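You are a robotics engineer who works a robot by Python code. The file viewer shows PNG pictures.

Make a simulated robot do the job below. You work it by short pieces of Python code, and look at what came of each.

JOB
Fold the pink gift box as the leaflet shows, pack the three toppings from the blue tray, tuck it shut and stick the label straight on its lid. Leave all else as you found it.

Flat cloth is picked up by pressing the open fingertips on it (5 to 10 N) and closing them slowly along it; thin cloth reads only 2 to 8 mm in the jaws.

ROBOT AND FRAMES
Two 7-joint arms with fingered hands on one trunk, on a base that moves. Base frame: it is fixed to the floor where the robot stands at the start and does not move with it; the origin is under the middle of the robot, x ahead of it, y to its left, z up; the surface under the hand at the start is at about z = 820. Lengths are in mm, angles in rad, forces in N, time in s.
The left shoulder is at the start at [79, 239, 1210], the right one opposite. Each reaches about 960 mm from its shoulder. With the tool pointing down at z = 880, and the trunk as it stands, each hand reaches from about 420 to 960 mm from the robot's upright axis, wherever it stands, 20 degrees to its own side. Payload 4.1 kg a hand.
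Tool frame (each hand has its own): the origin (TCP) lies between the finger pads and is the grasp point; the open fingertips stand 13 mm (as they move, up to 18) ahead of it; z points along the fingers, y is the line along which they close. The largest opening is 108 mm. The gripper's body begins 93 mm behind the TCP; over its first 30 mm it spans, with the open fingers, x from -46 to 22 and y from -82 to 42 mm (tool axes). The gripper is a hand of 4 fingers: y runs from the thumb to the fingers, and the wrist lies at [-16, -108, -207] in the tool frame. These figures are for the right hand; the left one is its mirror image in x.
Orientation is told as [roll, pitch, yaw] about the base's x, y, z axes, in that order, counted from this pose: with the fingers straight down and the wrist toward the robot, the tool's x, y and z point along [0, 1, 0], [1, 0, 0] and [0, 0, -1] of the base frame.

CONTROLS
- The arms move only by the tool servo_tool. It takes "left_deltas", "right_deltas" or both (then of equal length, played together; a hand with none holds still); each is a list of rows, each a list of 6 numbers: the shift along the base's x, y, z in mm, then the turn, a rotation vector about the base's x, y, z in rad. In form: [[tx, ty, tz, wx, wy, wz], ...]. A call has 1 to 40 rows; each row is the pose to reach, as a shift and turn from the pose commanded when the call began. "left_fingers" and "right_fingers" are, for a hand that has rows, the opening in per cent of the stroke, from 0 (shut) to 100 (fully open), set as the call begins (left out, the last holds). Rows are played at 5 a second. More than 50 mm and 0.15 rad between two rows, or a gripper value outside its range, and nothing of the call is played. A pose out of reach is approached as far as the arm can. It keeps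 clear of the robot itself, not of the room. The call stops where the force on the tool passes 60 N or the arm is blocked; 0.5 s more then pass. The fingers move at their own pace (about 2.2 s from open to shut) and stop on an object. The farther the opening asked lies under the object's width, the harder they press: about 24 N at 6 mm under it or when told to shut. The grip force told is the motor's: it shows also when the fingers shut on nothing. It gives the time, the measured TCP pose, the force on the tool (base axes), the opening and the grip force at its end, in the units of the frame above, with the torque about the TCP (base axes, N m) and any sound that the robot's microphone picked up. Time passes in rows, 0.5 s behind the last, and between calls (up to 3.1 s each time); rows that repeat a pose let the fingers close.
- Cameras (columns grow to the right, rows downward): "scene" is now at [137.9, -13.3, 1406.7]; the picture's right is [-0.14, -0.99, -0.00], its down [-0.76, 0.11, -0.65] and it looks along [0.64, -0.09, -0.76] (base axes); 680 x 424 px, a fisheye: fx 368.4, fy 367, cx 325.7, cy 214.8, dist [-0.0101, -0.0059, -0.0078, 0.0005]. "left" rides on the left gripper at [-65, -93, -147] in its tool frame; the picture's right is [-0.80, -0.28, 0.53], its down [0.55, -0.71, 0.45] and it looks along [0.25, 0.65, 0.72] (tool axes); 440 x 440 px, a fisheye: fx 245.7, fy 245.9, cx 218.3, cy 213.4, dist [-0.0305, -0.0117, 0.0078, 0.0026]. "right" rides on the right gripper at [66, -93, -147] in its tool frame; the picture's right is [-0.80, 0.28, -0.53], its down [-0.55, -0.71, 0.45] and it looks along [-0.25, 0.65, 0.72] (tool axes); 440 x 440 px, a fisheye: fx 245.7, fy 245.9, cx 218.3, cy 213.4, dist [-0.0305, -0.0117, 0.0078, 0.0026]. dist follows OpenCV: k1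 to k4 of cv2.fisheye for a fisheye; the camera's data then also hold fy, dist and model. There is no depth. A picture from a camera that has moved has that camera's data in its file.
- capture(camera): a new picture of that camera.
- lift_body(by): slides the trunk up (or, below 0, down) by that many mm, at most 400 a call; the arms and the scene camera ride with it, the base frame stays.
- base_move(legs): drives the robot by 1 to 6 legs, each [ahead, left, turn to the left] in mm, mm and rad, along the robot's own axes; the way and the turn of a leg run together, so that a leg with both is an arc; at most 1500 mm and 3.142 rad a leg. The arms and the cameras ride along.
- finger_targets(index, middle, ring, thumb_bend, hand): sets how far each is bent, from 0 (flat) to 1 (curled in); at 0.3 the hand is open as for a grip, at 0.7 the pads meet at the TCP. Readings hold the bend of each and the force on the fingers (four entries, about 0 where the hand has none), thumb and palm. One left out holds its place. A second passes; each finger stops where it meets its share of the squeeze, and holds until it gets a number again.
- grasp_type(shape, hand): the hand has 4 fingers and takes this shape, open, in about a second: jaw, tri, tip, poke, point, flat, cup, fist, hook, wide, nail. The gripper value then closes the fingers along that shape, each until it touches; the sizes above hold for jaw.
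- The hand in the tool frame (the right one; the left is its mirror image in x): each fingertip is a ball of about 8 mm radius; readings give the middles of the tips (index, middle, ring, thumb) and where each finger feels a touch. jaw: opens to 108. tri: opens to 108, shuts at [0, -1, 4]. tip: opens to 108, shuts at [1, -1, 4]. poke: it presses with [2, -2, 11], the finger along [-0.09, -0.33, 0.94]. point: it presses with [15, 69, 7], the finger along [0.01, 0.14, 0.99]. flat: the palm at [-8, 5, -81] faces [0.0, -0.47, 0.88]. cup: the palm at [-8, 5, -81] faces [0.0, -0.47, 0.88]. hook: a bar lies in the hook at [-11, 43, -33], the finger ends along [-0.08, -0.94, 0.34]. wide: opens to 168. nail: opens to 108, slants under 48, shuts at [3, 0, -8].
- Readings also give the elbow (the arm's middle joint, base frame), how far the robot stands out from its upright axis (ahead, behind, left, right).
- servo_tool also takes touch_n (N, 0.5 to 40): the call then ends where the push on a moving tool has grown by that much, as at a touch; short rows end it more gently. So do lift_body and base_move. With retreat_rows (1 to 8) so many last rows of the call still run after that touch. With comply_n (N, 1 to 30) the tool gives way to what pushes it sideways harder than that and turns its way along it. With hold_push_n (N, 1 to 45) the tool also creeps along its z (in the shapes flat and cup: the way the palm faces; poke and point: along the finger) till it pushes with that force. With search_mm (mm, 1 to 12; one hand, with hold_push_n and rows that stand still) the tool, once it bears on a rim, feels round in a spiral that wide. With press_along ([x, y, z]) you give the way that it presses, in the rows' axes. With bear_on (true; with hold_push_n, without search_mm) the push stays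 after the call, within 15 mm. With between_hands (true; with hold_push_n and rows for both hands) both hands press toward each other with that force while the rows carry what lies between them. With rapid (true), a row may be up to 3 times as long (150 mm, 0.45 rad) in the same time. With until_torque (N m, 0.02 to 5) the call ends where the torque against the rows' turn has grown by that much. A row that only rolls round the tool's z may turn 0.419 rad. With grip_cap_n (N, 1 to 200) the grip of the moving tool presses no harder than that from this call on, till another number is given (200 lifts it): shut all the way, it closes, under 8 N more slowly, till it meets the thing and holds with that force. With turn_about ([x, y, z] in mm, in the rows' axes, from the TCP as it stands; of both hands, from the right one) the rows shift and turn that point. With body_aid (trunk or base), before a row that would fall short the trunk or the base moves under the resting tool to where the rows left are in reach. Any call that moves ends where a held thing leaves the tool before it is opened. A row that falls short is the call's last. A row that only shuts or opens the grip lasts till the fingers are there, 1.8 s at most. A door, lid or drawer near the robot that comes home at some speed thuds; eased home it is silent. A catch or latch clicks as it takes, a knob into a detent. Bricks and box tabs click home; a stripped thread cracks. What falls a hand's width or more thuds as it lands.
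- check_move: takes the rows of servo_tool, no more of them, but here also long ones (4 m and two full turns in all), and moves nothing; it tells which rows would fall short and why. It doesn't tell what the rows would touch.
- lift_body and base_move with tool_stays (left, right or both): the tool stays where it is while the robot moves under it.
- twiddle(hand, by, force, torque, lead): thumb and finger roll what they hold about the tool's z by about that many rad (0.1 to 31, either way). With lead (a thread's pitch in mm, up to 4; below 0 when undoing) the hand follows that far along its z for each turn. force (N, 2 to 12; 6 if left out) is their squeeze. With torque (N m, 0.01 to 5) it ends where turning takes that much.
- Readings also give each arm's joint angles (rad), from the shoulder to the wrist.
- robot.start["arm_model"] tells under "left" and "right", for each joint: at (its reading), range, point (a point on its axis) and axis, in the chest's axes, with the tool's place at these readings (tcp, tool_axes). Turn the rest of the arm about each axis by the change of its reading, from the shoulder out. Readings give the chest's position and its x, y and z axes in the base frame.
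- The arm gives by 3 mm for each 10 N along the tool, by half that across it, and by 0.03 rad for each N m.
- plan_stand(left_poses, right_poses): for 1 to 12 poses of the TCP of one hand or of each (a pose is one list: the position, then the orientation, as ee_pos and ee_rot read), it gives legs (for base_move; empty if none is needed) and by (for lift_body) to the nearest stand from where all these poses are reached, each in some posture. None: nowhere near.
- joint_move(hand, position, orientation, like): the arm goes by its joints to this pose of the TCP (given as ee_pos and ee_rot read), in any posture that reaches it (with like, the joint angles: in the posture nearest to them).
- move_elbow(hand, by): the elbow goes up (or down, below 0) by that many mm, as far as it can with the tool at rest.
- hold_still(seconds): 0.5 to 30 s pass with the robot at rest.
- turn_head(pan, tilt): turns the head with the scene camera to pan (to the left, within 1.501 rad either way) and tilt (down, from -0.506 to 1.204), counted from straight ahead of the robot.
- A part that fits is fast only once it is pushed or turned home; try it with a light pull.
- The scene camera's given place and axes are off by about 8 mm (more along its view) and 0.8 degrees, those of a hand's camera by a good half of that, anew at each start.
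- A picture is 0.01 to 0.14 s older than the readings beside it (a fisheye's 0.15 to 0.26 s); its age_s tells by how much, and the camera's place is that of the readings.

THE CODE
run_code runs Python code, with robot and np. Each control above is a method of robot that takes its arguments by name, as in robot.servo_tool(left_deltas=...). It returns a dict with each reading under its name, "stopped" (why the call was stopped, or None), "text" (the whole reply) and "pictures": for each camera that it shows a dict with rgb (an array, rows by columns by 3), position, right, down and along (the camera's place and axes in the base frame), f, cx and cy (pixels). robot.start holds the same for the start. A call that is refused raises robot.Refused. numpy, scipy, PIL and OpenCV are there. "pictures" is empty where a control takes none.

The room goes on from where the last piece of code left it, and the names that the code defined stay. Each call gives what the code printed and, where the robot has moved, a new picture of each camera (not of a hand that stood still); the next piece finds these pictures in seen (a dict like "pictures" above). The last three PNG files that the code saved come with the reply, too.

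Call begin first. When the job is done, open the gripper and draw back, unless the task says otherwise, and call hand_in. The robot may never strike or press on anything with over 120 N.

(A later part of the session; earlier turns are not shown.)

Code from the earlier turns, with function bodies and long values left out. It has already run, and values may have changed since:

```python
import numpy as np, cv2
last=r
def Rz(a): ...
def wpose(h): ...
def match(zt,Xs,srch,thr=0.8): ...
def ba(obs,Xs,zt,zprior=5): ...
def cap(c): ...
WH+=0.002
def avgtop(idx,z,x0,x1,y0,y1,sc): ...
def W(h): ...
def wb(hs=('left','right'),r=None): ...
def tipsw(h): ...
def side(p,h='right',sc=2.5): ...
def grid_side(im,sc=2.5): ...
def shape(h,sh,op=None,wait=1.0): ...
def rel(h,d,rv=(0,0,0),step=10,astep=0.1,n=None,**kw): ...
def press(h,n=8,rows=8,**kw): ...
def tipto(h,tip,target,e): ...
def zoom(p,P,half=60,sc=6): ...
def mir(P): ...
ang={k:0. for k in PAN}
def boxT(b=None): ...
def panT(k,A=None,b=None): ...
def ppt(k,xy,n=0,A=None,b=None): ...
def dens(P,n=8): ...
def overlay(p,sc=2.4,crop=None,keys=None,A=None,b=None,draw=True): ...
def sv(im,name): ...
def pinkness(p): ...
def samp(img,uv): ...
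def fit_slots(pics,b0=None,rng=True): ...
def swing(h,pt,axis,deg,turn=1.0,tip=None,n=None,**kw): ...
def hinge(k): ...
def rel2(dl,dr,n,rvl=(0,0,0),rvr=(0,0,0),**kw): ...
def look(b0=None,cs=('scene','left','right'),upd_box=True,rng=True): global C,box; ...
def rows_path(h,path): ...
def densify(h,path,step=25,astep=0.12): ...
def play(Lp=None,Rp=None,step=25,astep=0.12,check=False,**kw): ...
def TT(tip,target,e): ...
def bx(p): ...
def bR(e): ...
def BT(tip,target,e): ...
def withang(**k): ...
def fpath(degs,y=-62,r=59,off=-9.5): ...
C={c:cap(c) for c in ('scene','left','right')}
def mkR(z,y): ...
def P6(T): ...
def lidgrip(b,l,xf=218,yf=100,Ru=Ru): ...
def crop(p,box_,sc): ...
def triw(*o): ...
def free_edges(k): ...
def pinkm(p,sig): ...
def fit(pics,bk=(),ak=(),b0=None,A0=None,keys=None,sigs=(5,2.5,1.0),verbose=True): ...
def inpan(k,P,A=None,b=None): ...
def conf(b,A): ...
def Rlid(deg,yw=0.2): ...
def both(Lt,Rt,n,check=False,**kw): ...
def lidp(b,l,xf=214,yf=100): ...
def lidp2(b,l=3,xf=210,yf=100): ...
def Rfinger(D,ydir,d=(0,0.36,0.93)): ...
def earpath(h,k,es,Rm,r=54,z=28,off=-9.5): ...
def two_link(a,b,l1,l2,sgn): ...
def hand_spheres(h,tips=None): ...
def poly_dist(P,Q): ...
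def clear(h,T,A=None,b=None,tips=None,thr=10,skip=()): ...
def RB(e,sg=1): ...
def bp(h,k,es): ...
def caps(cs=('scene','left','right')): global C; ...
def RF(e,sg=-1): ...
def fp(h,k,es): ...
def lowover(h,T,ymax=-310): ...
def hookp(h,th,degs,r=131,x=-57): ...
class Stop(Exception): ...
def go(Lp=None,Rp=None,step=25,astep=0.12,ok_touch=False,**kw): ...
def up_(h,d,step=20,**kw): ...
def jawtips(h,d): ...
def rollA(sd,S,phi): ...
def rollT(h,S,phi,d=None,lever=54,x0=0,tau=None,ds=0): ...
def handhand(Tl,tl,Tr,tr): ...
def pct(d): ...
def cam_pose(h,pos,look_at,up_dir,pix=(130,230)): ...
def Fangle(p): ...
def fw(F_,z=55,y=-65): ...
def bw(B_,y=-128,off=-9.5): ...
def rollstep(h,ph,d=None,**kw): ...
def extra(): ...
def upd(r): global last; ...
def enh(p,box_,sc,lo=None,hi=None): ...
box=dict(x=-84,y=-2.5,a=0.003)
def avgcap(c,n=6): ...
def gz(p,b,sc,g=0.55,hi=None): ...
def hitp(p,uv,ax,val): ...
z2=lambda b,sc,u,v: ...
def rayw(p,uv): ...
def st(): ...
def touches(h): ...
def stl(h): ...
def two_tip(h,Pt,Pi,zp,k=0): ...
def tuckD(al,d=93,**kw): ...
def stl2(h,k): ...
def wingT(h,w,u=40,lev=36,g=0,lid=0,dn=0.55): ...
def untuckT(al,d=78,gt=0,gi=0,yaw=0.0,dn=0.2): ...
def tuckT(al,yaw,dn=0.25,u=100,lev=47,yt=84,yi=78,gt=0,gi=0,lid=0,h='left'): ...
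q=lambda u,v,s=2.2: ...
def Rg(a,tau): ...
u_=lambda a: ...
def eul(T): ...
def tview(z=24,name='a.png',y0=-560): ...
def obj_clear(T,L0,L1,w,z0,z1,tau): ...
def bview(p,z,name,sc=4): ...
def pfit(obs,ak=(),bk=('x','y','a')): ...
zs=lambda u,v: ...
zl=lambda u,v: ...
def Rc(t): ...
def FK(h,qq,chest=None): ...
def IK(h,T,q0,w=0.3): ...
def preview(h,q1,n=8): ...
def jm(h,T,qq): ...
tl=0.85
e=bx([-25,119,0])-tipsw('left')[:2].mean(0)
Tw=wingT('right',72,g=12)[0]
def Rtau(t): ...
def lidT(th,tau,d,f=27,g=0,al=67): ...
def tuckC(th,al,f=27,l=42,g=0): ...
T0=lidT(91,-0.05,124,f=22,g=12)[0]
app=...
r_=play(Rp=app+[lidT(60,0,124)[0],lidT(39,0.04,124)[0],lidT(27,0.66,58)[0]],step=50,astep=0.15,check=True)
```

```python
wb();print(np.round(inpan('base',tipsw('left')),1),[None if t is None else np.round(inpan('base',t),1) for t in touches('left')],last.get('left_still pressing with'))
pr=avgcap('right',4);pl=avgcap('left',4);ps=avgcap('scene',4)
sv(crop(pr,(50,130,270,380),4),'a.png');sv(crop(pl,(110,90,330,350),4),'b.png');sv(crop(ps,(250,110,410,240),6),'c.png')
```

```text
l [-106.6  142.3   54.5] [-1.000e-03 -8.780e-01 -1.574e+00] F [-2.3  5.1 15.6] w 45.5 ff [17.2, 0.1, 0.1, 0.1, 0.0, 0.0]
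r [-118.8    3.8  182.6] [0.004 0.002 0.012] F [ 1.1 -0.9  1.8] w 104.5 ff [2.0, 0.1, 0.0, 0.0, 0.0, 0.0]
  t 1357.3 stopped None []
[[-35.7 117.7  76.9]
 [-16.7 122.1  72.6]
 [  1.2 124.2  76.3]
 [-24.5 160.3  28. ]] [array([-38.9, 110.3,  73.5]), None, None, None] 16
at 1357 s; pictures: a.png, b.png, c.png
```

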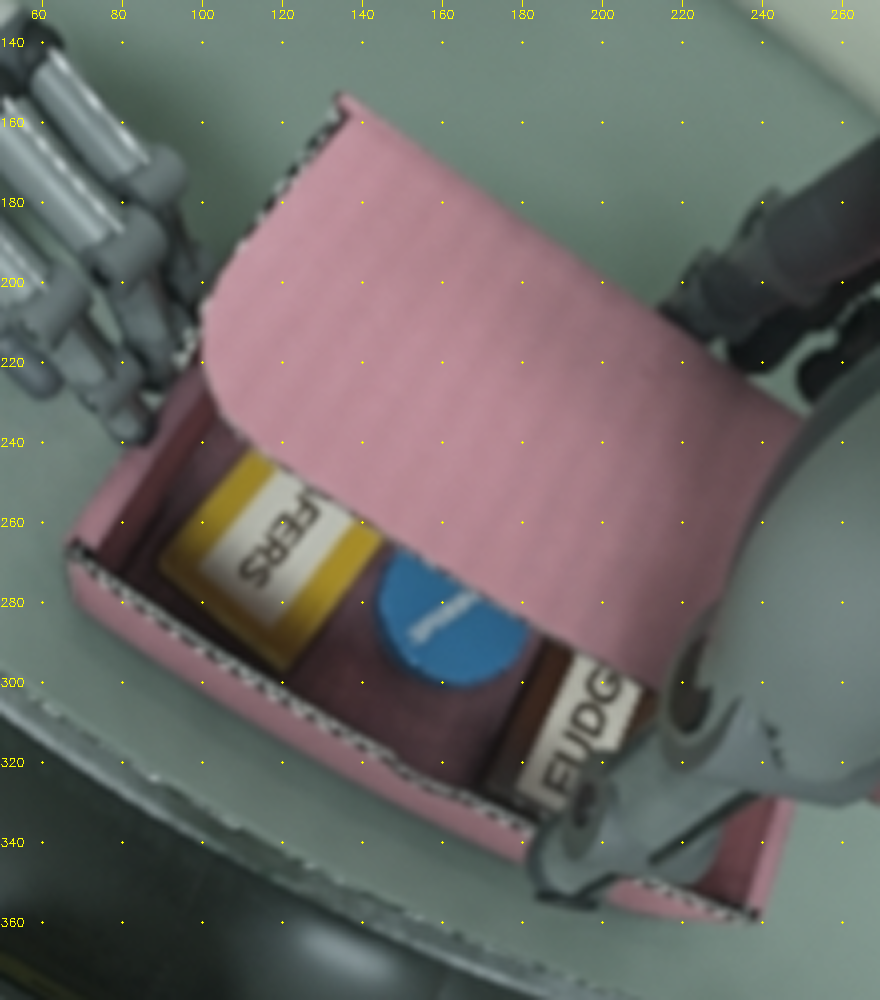

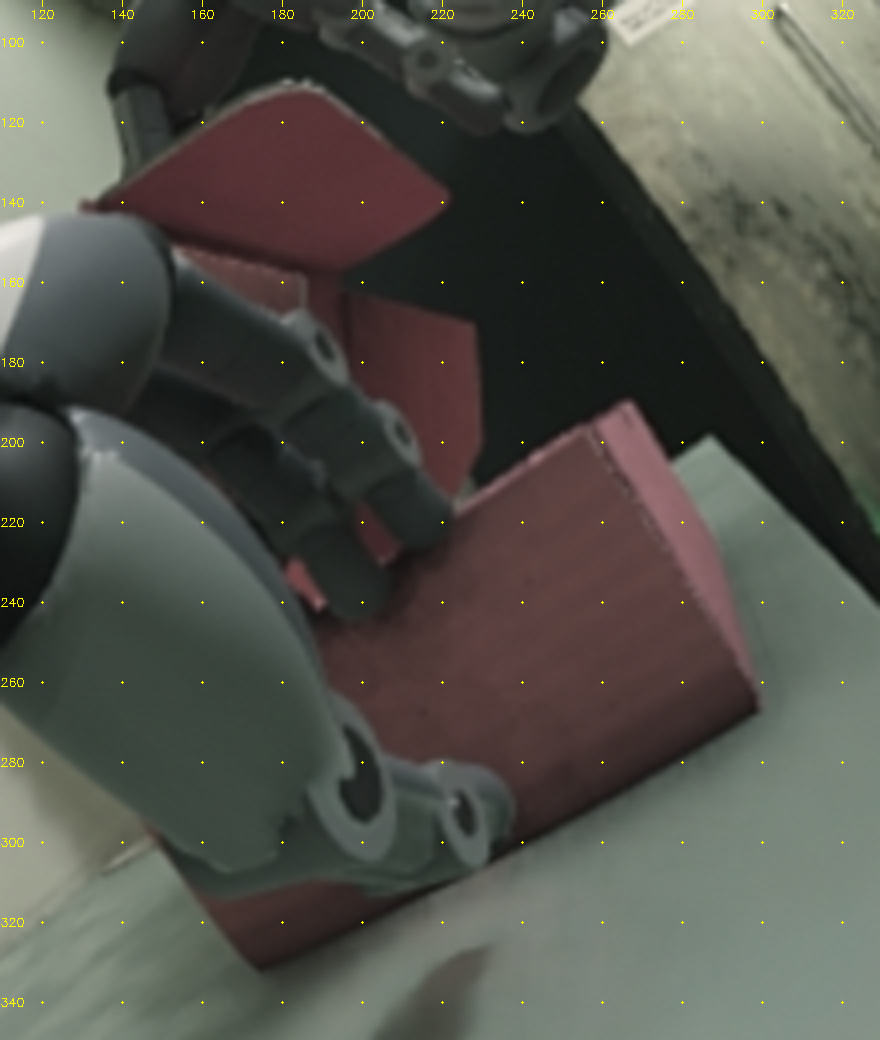

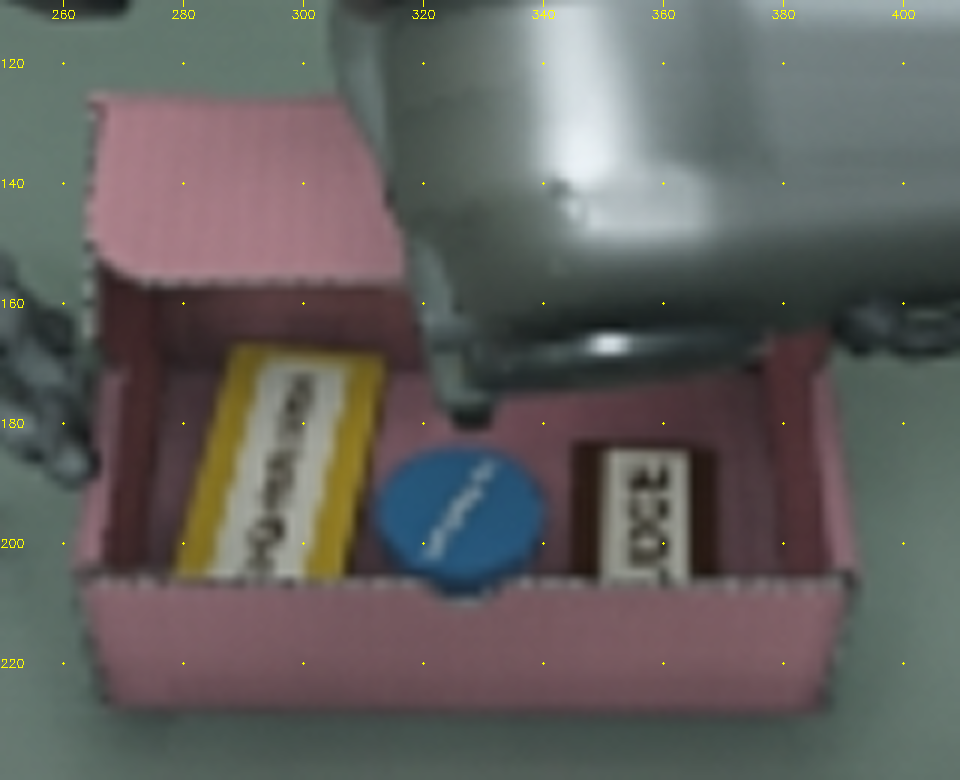

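```python
ang.update(lid=32)
obs=[(pr,'F',(-145.5,114),0,(67.5,266)),(pr,'F',(-145.5,-114),0,(238,358)),(pr,'lid',(290,104.5),0,(134,153)),
(pl,'SL',(-75.5,117),-1.3,(299,267)),(pl,'SL',(75.5,117),-1.3,(175,332)),(pl,'SL',(-75.5,188),-1.3,(257,195.5)),(pl,'F',(-145.5,-114),0,(267,190)),
(ps,'F',(-145.5,114),0,(264,205)),(ps,'F',(-145.5,-114),0,(391,206)),(ps,'lid',(290,104.5),0,(264.5,125))]
b_,A_=pfit(obs,['lid']);box.update(b_);ang.update(lid=A_['lid'])
print(np.round(inpan('base',tipsw('left')),1))
rel('left',[0,0,20],step=4)
RH=Rz(box['a'])@mkR([0,-np.sin(tl),-np.cos(tl)],[0,-np.cos(tl),np.sin(tl)])
upd(robot.hold_still(seconds=0.8));JL=np.array(last['left_fingertips']);print(JL)
go(Lp=[TT((JL[0]+JL[1])/2,bx([-22,115,88]),RH)],step=4)
e=bx([-22,115,0])-tipsw('left')[:2].mean(0);print(e);rel('left',[e[0],e[1],0])
rel('left',[0,0,-14],step=2,touch_n=3)
press('left',20,8,press_along=[0,0,-1]);wb()
print(np.round(inpan('base',tipsw('left')),1),[None if t is None else np.round(inpan('base',t),1) for t in touches('left')])
pr=avgcap('right',4);sv(overlay(pr,5,(30,130,270,380)),'a.png');sv(crop(pr,(50,180,150,290),9),'b.png')
```

```text
{'x': -80.677, 'y': -3.646, 'a': -0.012} {'lid': 32.2} [ 0.4 -1.6 -0.7 -0.3  0.8 -0.   2.1 -2.5 -1.1 -0.6 -0.6  0.7 -0.4  0.3
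 -0.7 -0.4 -0.4  0.3  0.8  1.1]
[[-3.670e+01  1.196e+02  7.690e+01]
 [-1.770e+01  1.243e+02  7.260e+01]
 [ 1.000e-01  1.268e+02  7.630e+01]
 [-2.630e+01  1.625e+02  2.800e+01]]
[[ -8.8  28.5   4.7]
 [  9.7  28.7   3.9]
 [ 27.5  30.1  -0.3]
 [  1.4 -30.    3. ]]
[ 5.24590356e-01  2.92285803e-02 -8.74029900e+01]
  >> stopped in row 6 (left hand) the force on the tool changed by as much as was asked; the commanded pose now lies on the row's line, as far along as the tool got
l [-101.   135.2   58.1] [ 0.006 -0.872 -1.586] F [ 0.1  3.2 22.6] w 44.2 ff [5.7, 16.9, 0.0, 0.0, 0.0, 0.1]
r [-118.5    4.6  183.5] [0.002 0.004 0.012] F [ 1.7 -0.   0.6] w 103.0 ff [0.4, 0.8, 0.0, 0.0, 0.0, 0.0]
  t 1366.0 stopped None ["left joints allow a turn about the tool's z of: [2.094, -3.665]"]
[[-31.9 116.4  76.7]
 [-12.  113.4  79. ]
 [  5.5 119.5  79.9]
 [-20.4 155.6  31.7]] [array([-32.2, 111.5,  73.1]), array([-15.6, 108.1,  72. ]), None, None]
at 1366 s; pictures: scene, left, a.png, b.png
```

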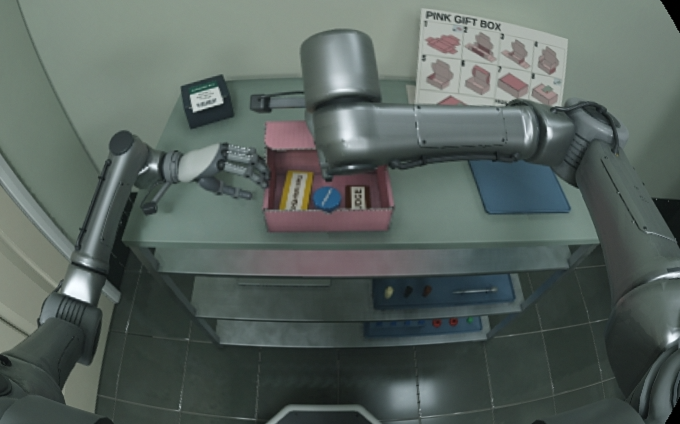

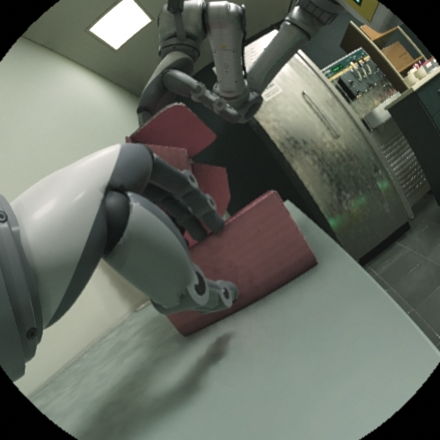

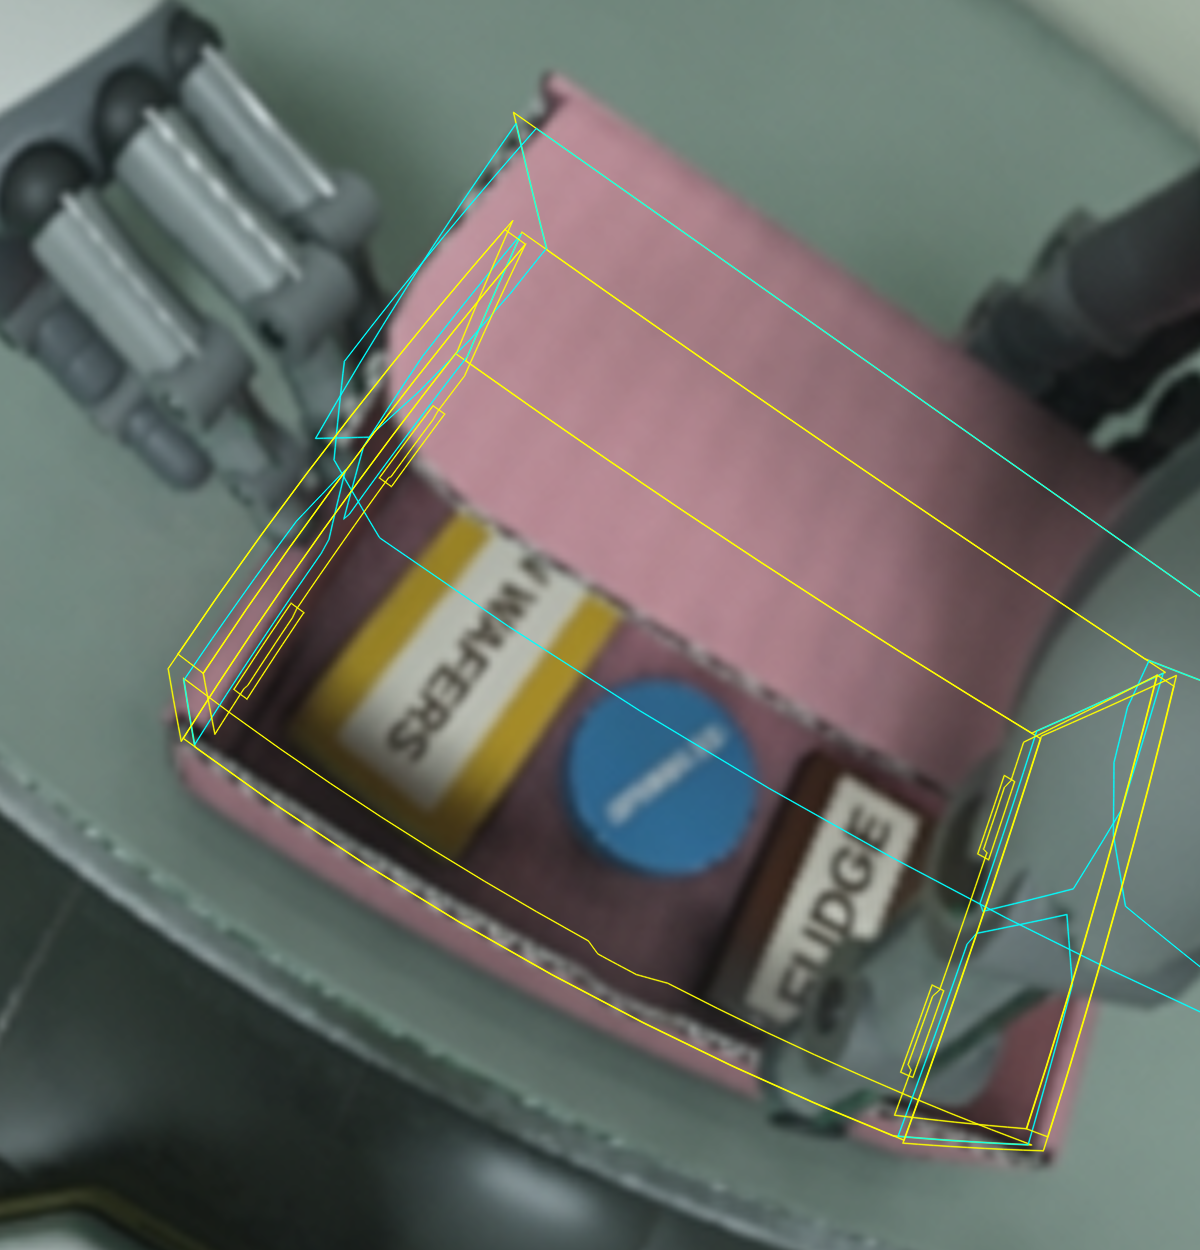

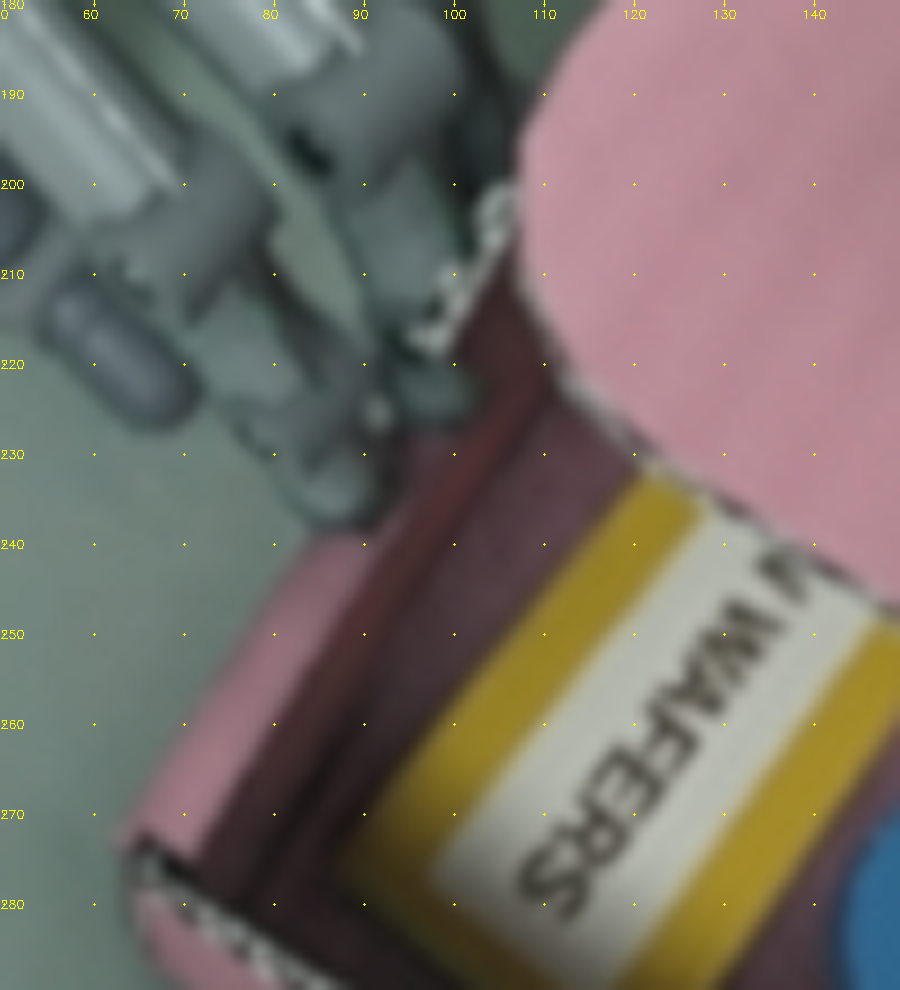

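```python
pl=avgcap('left',4);ps=avgcap('scene',4)
sv(crop(pr,(50,120,270,380),4),'a.png');sv(crop(pl,(110,90,330,350),4),'b.png');sv(crop(ps,(250,110,410,240),6),'c.png')
```

```text
at 1366 s; pictures: a.png, b.png, c.png
```

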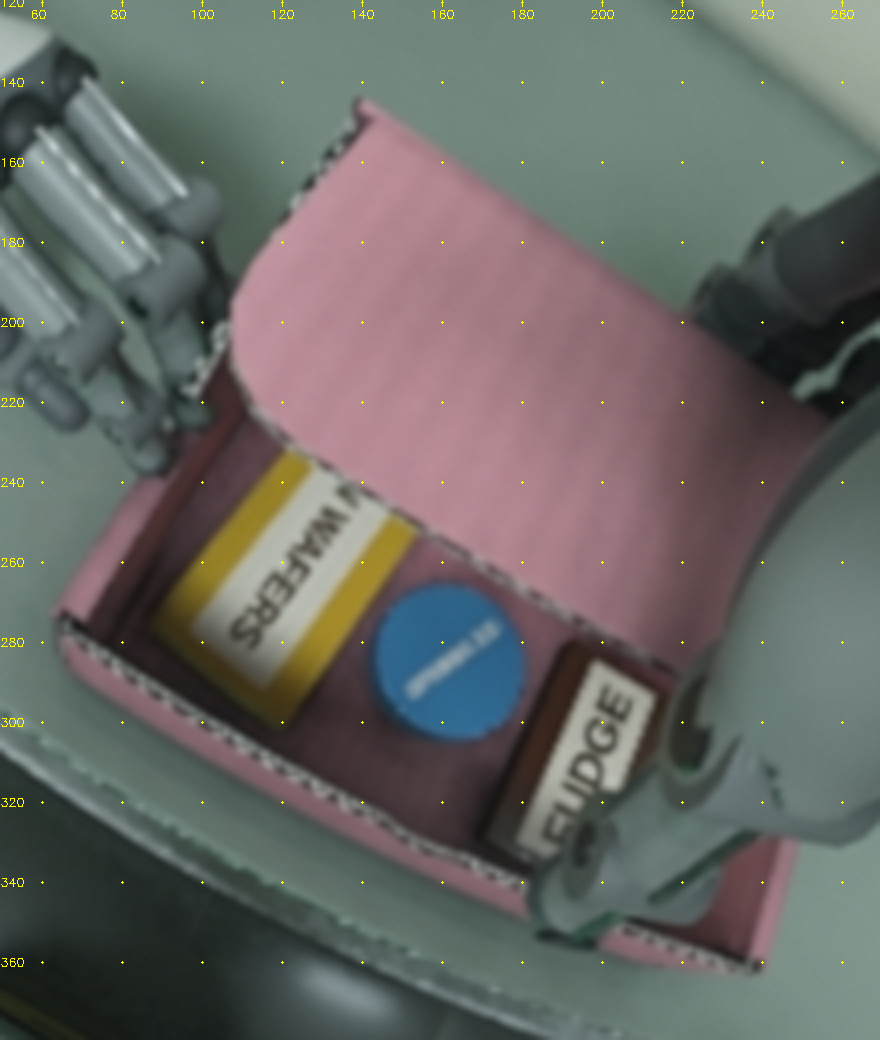

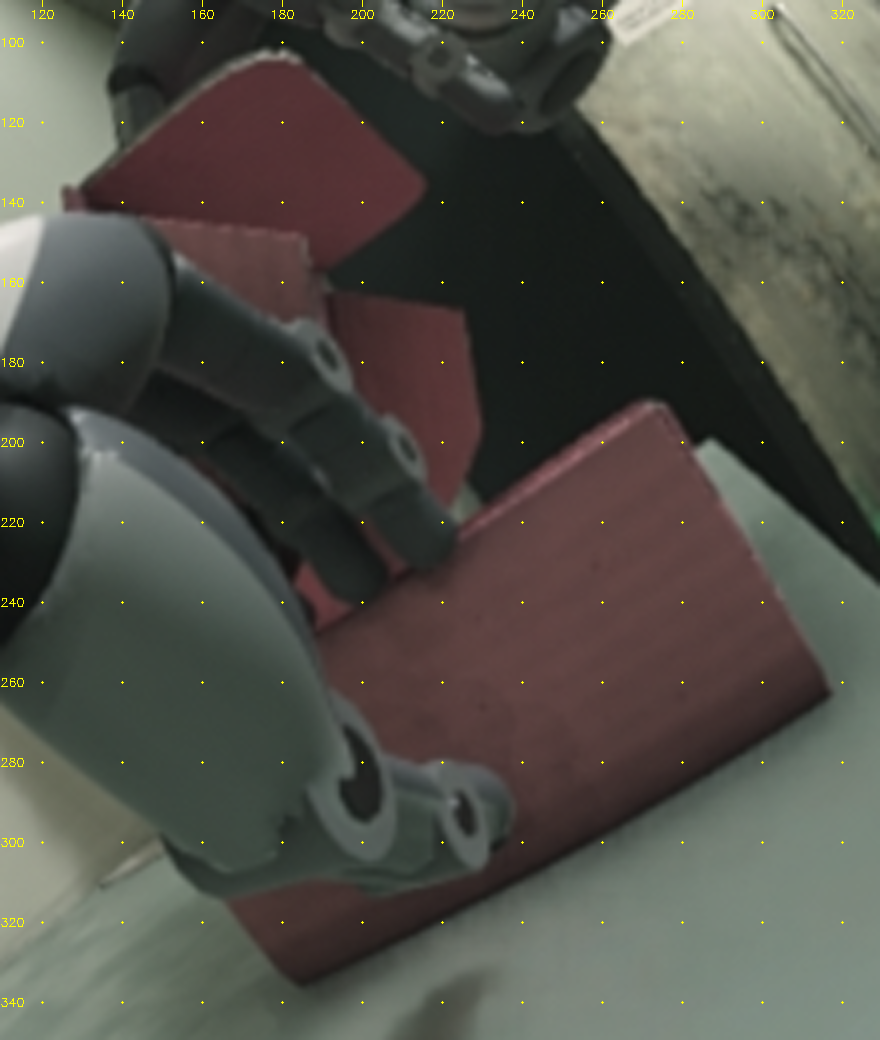

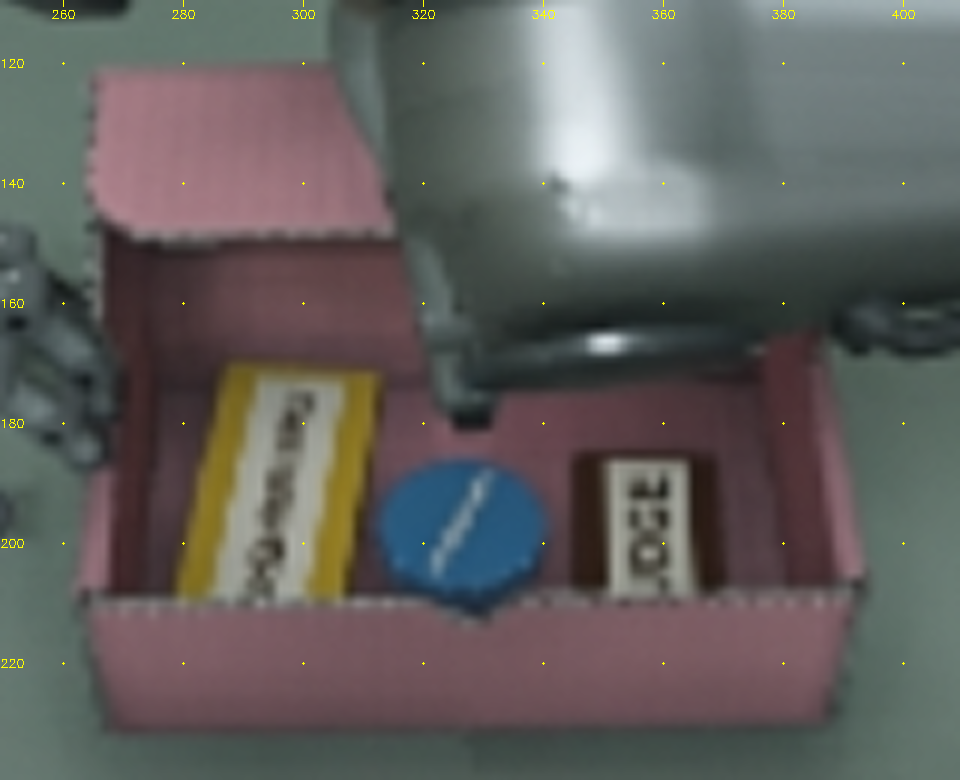

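```python
obs=[(pr,'F',(-145.5,114),0,(66,275.5)),(pr,'F',(-145.5,-114),0,(238.5,361.5)),(pr,'lid',(290,104.5),0,(139,144)),
(pl,'SL',(-75.5,117),-1.3,(316.5,262.5)),(pl,'SL',(75.5,117),-1.3,(185,336)),(pl,'SL',(-75.5,188),-1.3,(275.5,190.5)),
(ps,'F',(-145.5,114),0,(264,209)),(ps,'F',(-145.5,-114),0,(391.7,207.7)),(ps,'lid',(290,104.5),0,(264.8,121))]
b_,A_=pfit(obs,['lid']);box.update(b_);ang.update(lid=A_['lid'])
print(np.round(inpan('base',tipsw('left')),1),np.round(inpan('lid',tipsw('right')),1))
def lidT(th,tau,d,f=27,g=0,al=67,y=-5):
    A=withang(lid=90-th,T=al);P=ppt('lid',[290-f,y],-9.5-g,A)
    return TT(jawtips('right',d)[1],P,Rtau(tau)),A
print(handhand(wpose('left'),None,lidT(22,0.73,58,y=30)[0],jawtips('right',58)),handhand(wpose('left'),None,lidT(0,0.4,100,y=30)[0],jawtips('right',100)))
for th,tau,y in [(60,0,2),(55,0.01,10),(50,0.02,18),(45,0.03,25),(40,0.04,30)]:
    T,A=lidT(th,tau,124,y=y);go(Rp=[T],step=4,astep=0.04,touch_n=5,ok_touch=True)
    print(th,last['right_finger forces'],np.round(Rz(-WH)@last['right_contact_force'],1),np.round(Rz(-WH)@last['left_contact_force'],1),last['left_finger forces'][:3],last['stopped'])
    if last['stopped']: break
caps();sv(overlay(C['right'],3,(20,100,340,420),A=A),'c.png');sv(overlay(C['scene'],5,(210,60,410,250),A=A),'b.png');sv(overlay(C['left'],4,(110,90,330,350),A=A),'a.png')
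```

```text
{'x': -86.512, 'y': -5.304, 'a': 0.02} {'lid': 26.2} [-2.  -1.6 -0.1 -0.3  0.2  0.   1.6 -3.1 -1.6 -1.4 -2.5 -0.8  0.7 -0.2
  0.9 -0.5  0.8  0.3]
[[-22.3 118.8  76.7]
 [ -2.5 115.3  79. ]
 [ 15.1 120.8  79.9]
 [ -9.7 157.7  31.7]] [[262.2  19.4  -9. ]
 [261.2   1.2  -7.6]
 [263.5 -18.   -9.1]
 [317.3   4.2 101.2]]
(66, 'idx', 'idx_tip') (57, 'idx_tip', 'idx_tip')
60 [0.3, 1.1, 0.1, 0.0, 0.1, 0.0] [ 1.3 -0.1  0.1] [-0.5  0.1 22. ] [6.5, 15.4, 0.1] None
55 [2.0, 0.0, 0.0, 0.0, 0.0, 0.0] [ 2.8 -1.7 -0.1] [ 0.  -1.1 20.9] [4.6, 18.2, 0.0] None
50 [1.9, 0.0, 0.0, 0.0, 0.0, 0.0] [ 0.9 -1.8  1.4] [ 0.  -1.6 21.2] [2.5, 19.4, 0.0] None
45 [1.3, 0.0, 0.1, 0.0, 0.1, 0.0] [ 1.5 -1.   0.9] [-1.5 -1.2 20.6] [1.2, 20.1, 0.1] None
40 [2.0, 0.0, 0.0, 0.0, 0.0, 0.1] [ 1.7 -1.   1.6] [-0.4 -2.  21.8] [0.8, 21.3, 0.1] None
at 1373 s; pictures: scene, right, c.png, b.png, a.png
```

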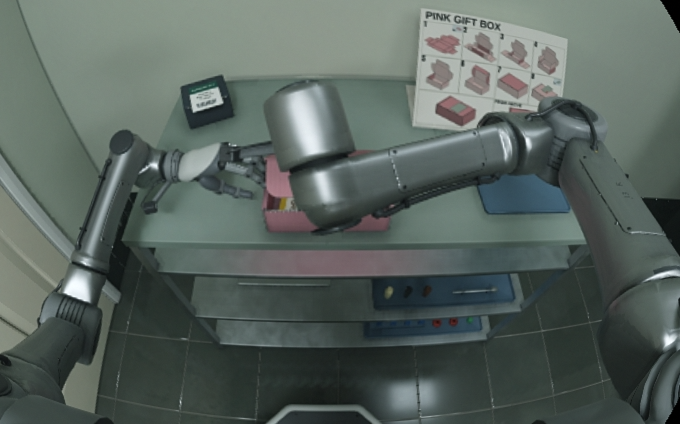

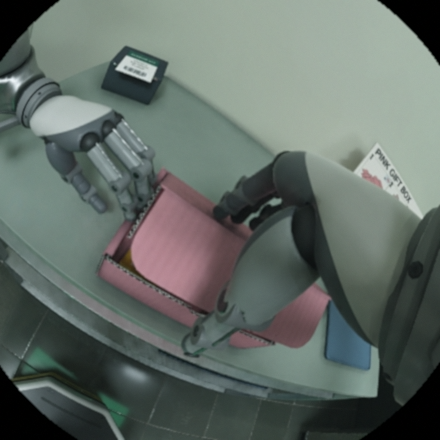

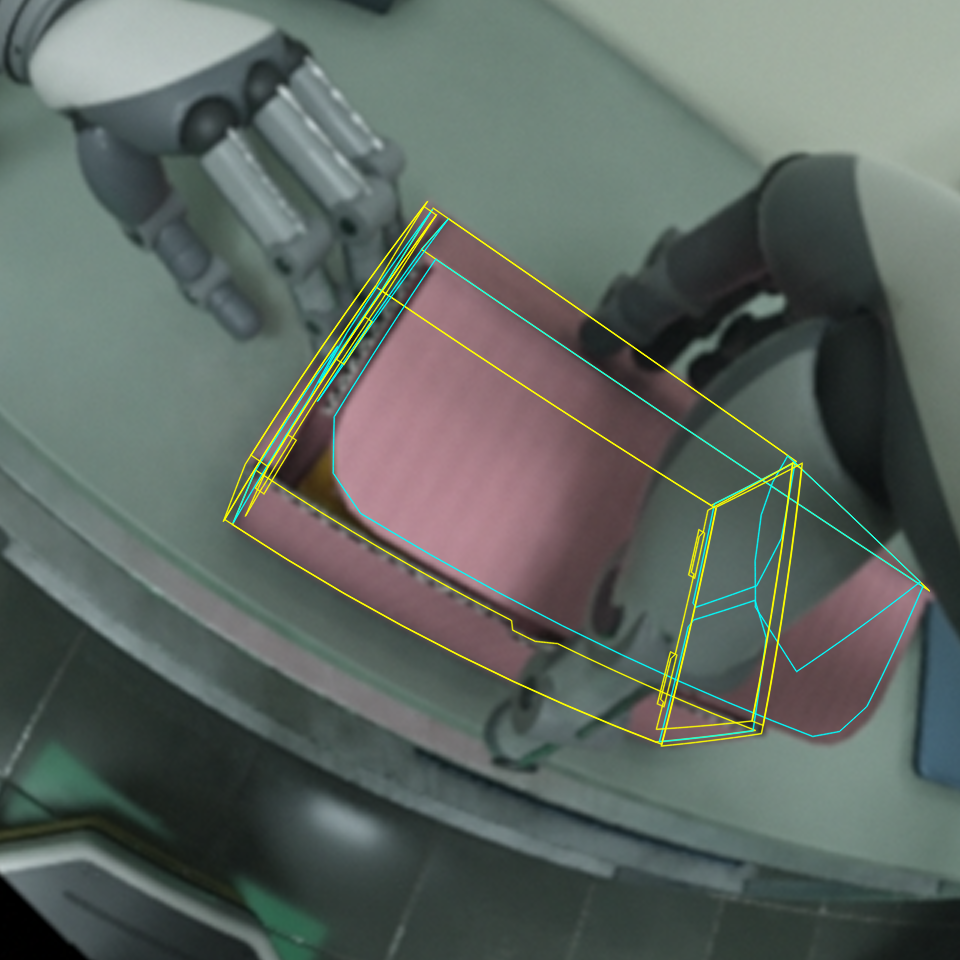

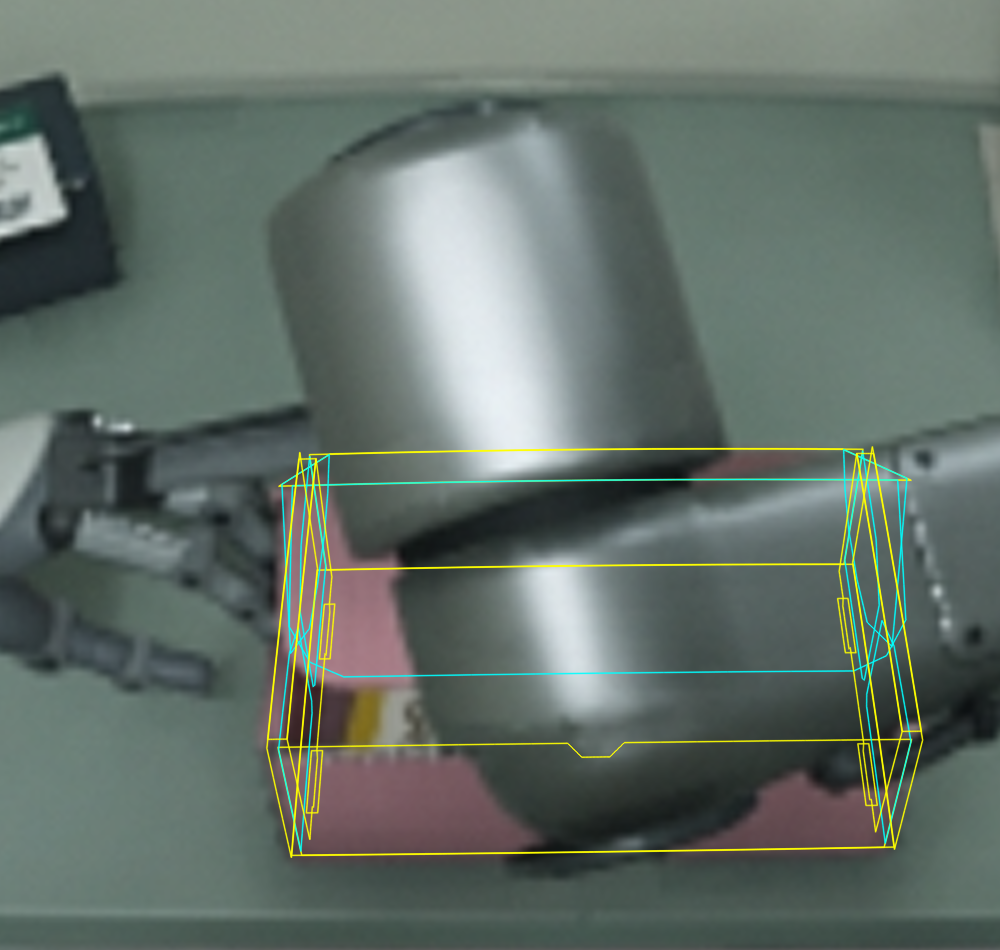

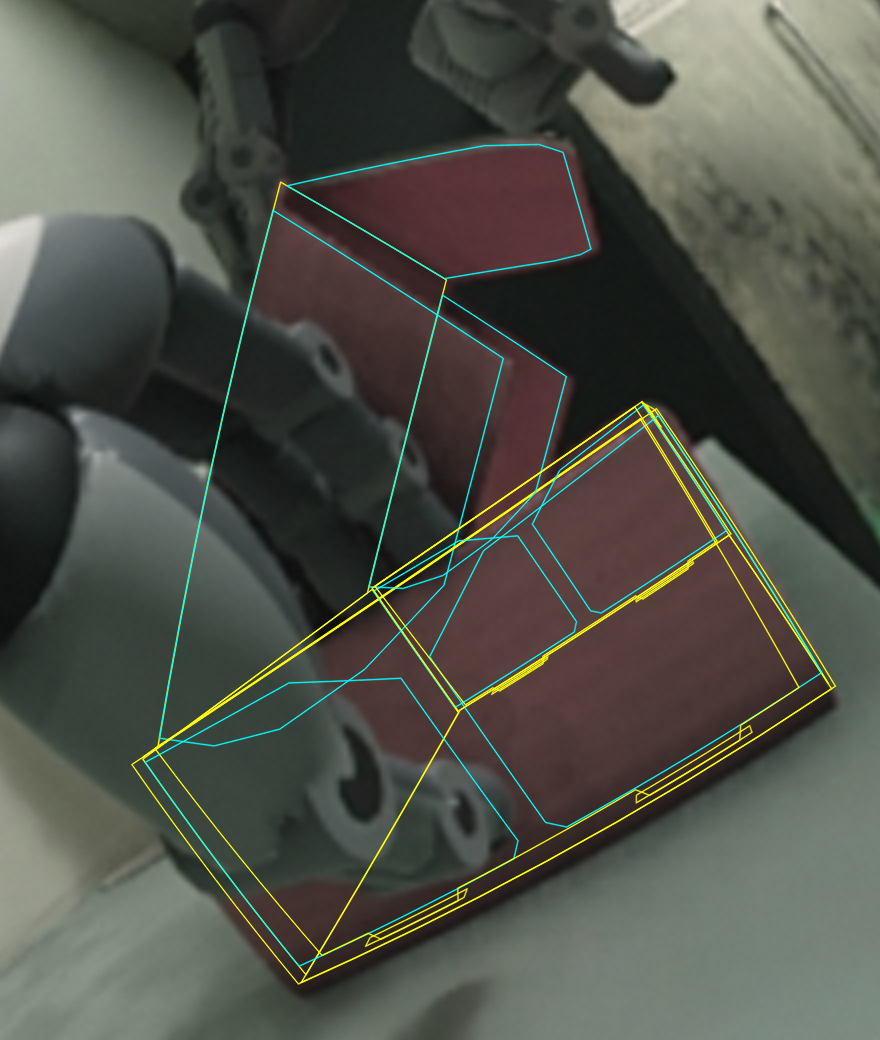

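```python
box.update(x=-88.8,y=-3,a=0.01)
def cstep(th,al,setd=True,**kw):
    tau,d=tuckC(th,al);T,A=lidT(th,tau,d,al=al,y=30)
    a=dict(right_fingers=pct(d)) if setd else {}
    go(Rp=[T]*3,step=2.5,astep=0.035,touch_n=8,ok_touch=True,**a)
    print(th,al,round(d),last['right_finger forces'],np.round(Rz(-WH)@last['right_contact_force'],1),np.round(Rz(-WH)@last['left_contact_force'],1),np.round(inpan('lid',tipsw('right'),A)[[1,3]],1).tolist(),last['stopped']);return A
tau,d=tuckC(39,62)
T,A=lidT(39,0.04,98,y=30);go(Rp=[T]*3,step=4,right_fingers=pct(98))
T,A=lidT(39,0.03,74,y=30);go(Rp=[T]*3,step=4,right_fingers=pct(74))
for th,al in [(38,70),(37,84),(35,95),(33,103)]:
    A=cstep(th,al)
    if last['stopped']: break
caps();b_,A_=fit([C['left']],[],['lid','T'],A0=A,keys=['lid','T','wL','wR'],sigs=(2,1))
sv(overlay(C['right'],3,(20,100,340,420),A=A_),'c.png');sv(overlay(C['left'],6,(160,100,320,260),A=A_),'a.png');sv(overlay(C['left'],6,(160,100,320,260),draw=False),'b.png')
```

```text
38 70 68 [0.8, 1.1, 0.1, 0.0, 1.9, 0.0] [0.7 0.6 1.7] [-1.5 -1.9 19.3] [[260.8, 28.2, -13.0], [309.7, 36.2, 31.3]] None
  >> stopped in row 7 (right hand) the held thing left the tool; the commanded pose is now the measured one
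  (resumed after row 7 )
37 84 65 [0.0, 0.0, 0.0, 0.1, 1.7, 0.0] [-1.3 -0.7  0.6] [-0.1 -1.7 19.3] [[264.5, 29.4, -9.6], [306.6, 36.3, 42.0]] None
35 95 62 [0.1, 0.1, 0.0, 0.0, 3.1, 0.1] [-2.9  0.8  2.1] [ 0.8 -1.2 18.9] [[261.5, 30.3, -9.6], [296.6, 36.7, 42.7]] None
33 103 59 [0.0, 0.0, 0.0, 0.1, 3.3, 0.0] [-2.7  0.2  0.1] [-0.7 -1.  19.5] [[264.9, 29.0, -7.7], [293.3, 37.1, 43.9]] None
{'x': -88.8, 'y': -3, 'a': 0.01} {'lid': 57.2, 'T': 104.3} -0.226
at 1385 s; pictures: scene, right, c.png, a.png, b.png
```

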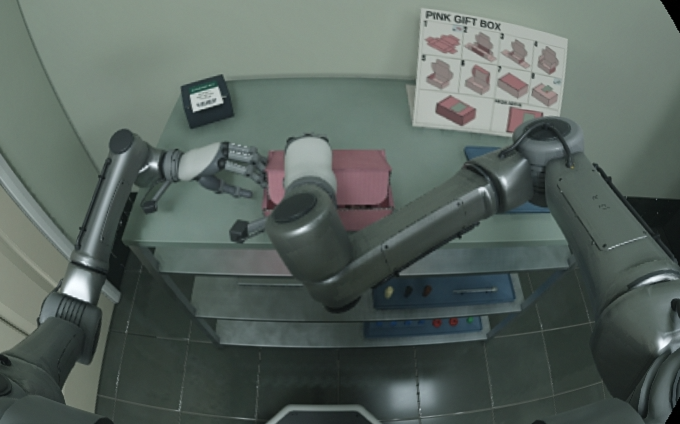

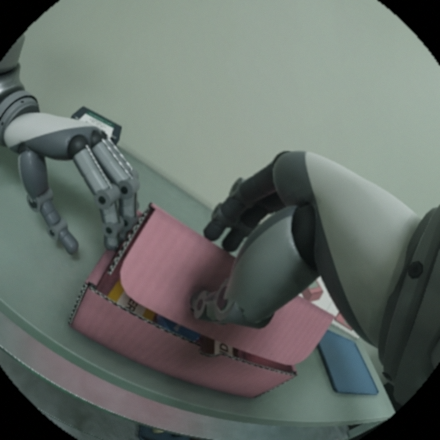

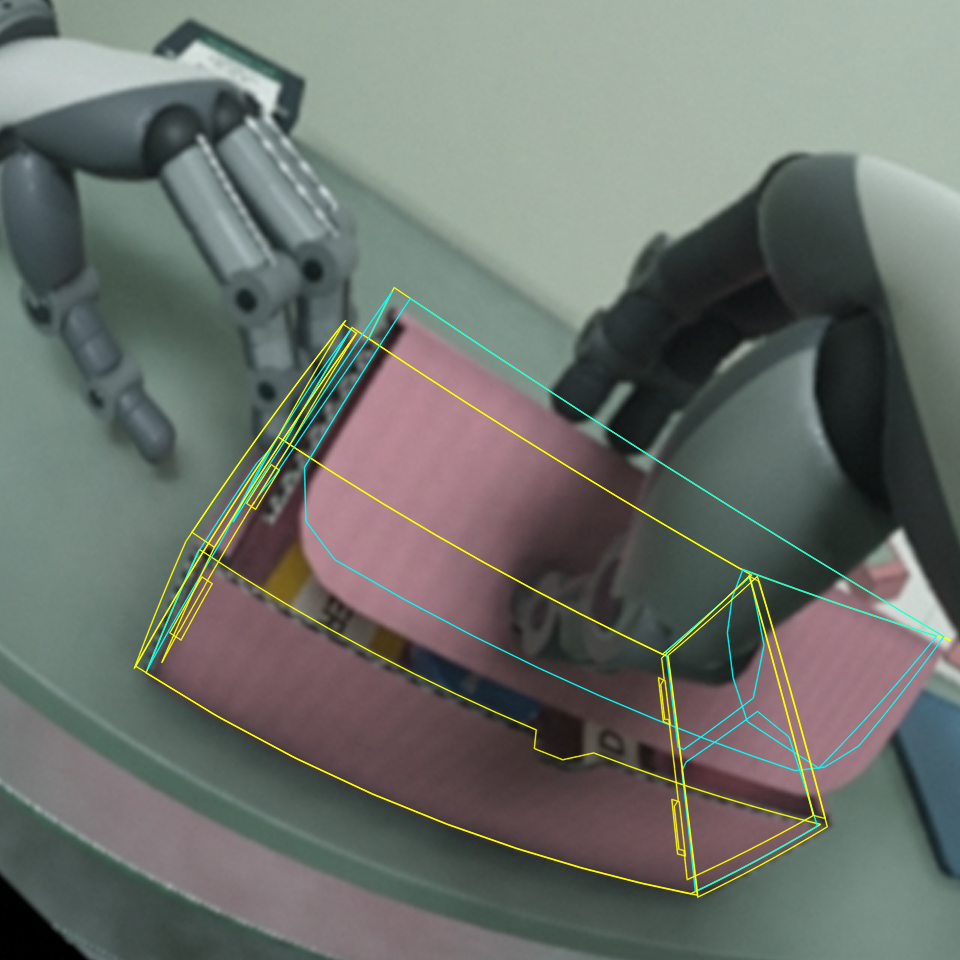

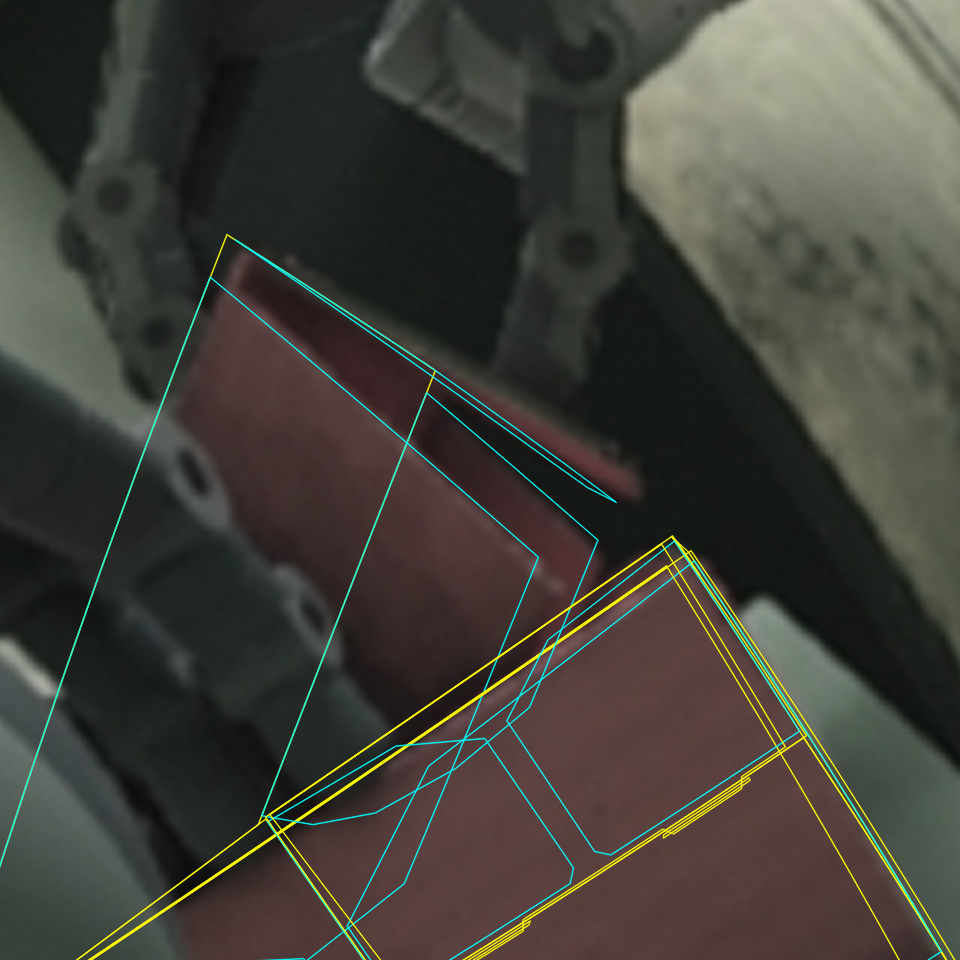

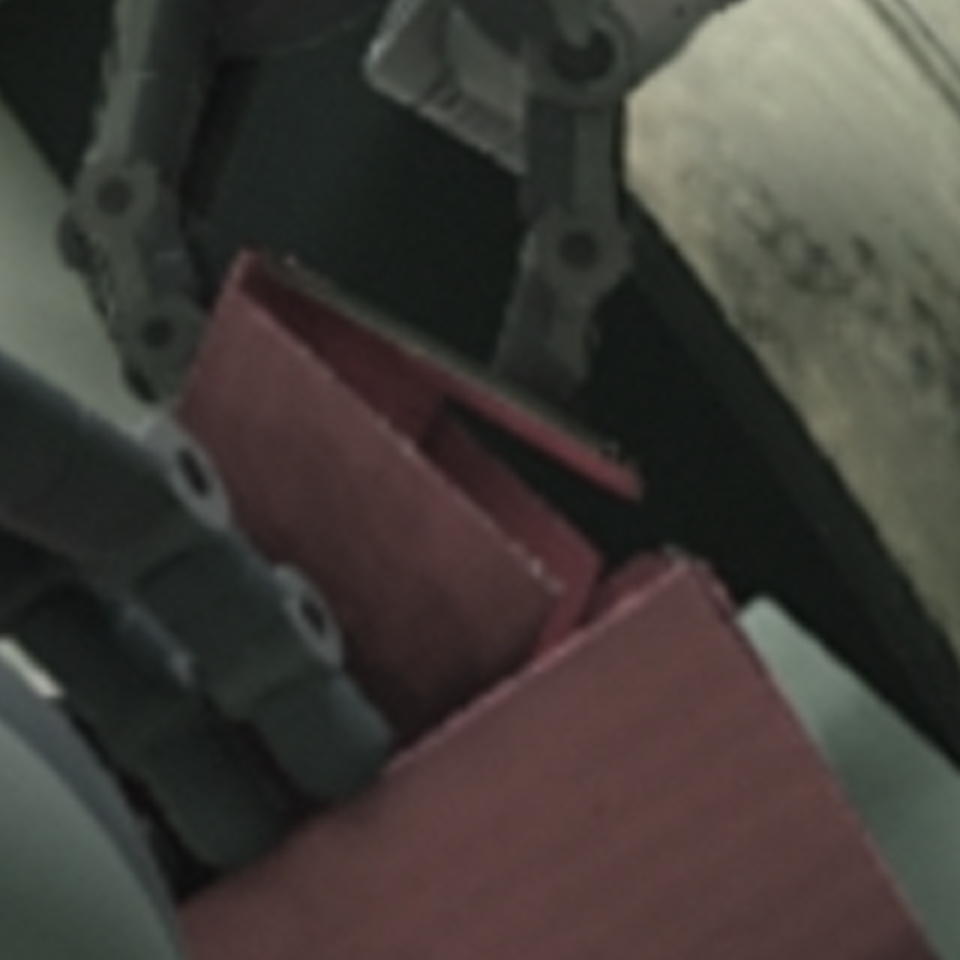

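```python
rel('right',[7,0,-1.5],step=1.5);wb()
pl=avgcap('left',5);pr=avgcap('right',4)
sv(crop(dict(rgb=(255*np.clip(pl['rgbf']/150,0,1)**0.7).astype(np.uint8)),(190,130,300,230),9),'a.png');sv(crop(pr,(60,190,340,410),4),'b.png')
```

```text
l [-100.9  132.2   61. ] [ 0.008 -0.87  -1.589] F [ 2.2 -2.4 19.4] w 43.4 ff [1.3, 19.4, 0.0, 0.0, 0.0, 0.0]
r [-130.2   36.3  131. ] [-0.    -0.521  0.011] F [-3.8  0.5  1.4] w 43.6 ff [0.0, 0.1, 0.1, 0.0, 4.3, 0.0]
  t 1386.0 stopped None ["right joints allow a turn about the tool's z of: [0.175, -3.491]"]
at 1386 s; pictures: scene, right, a.png, b.png
```

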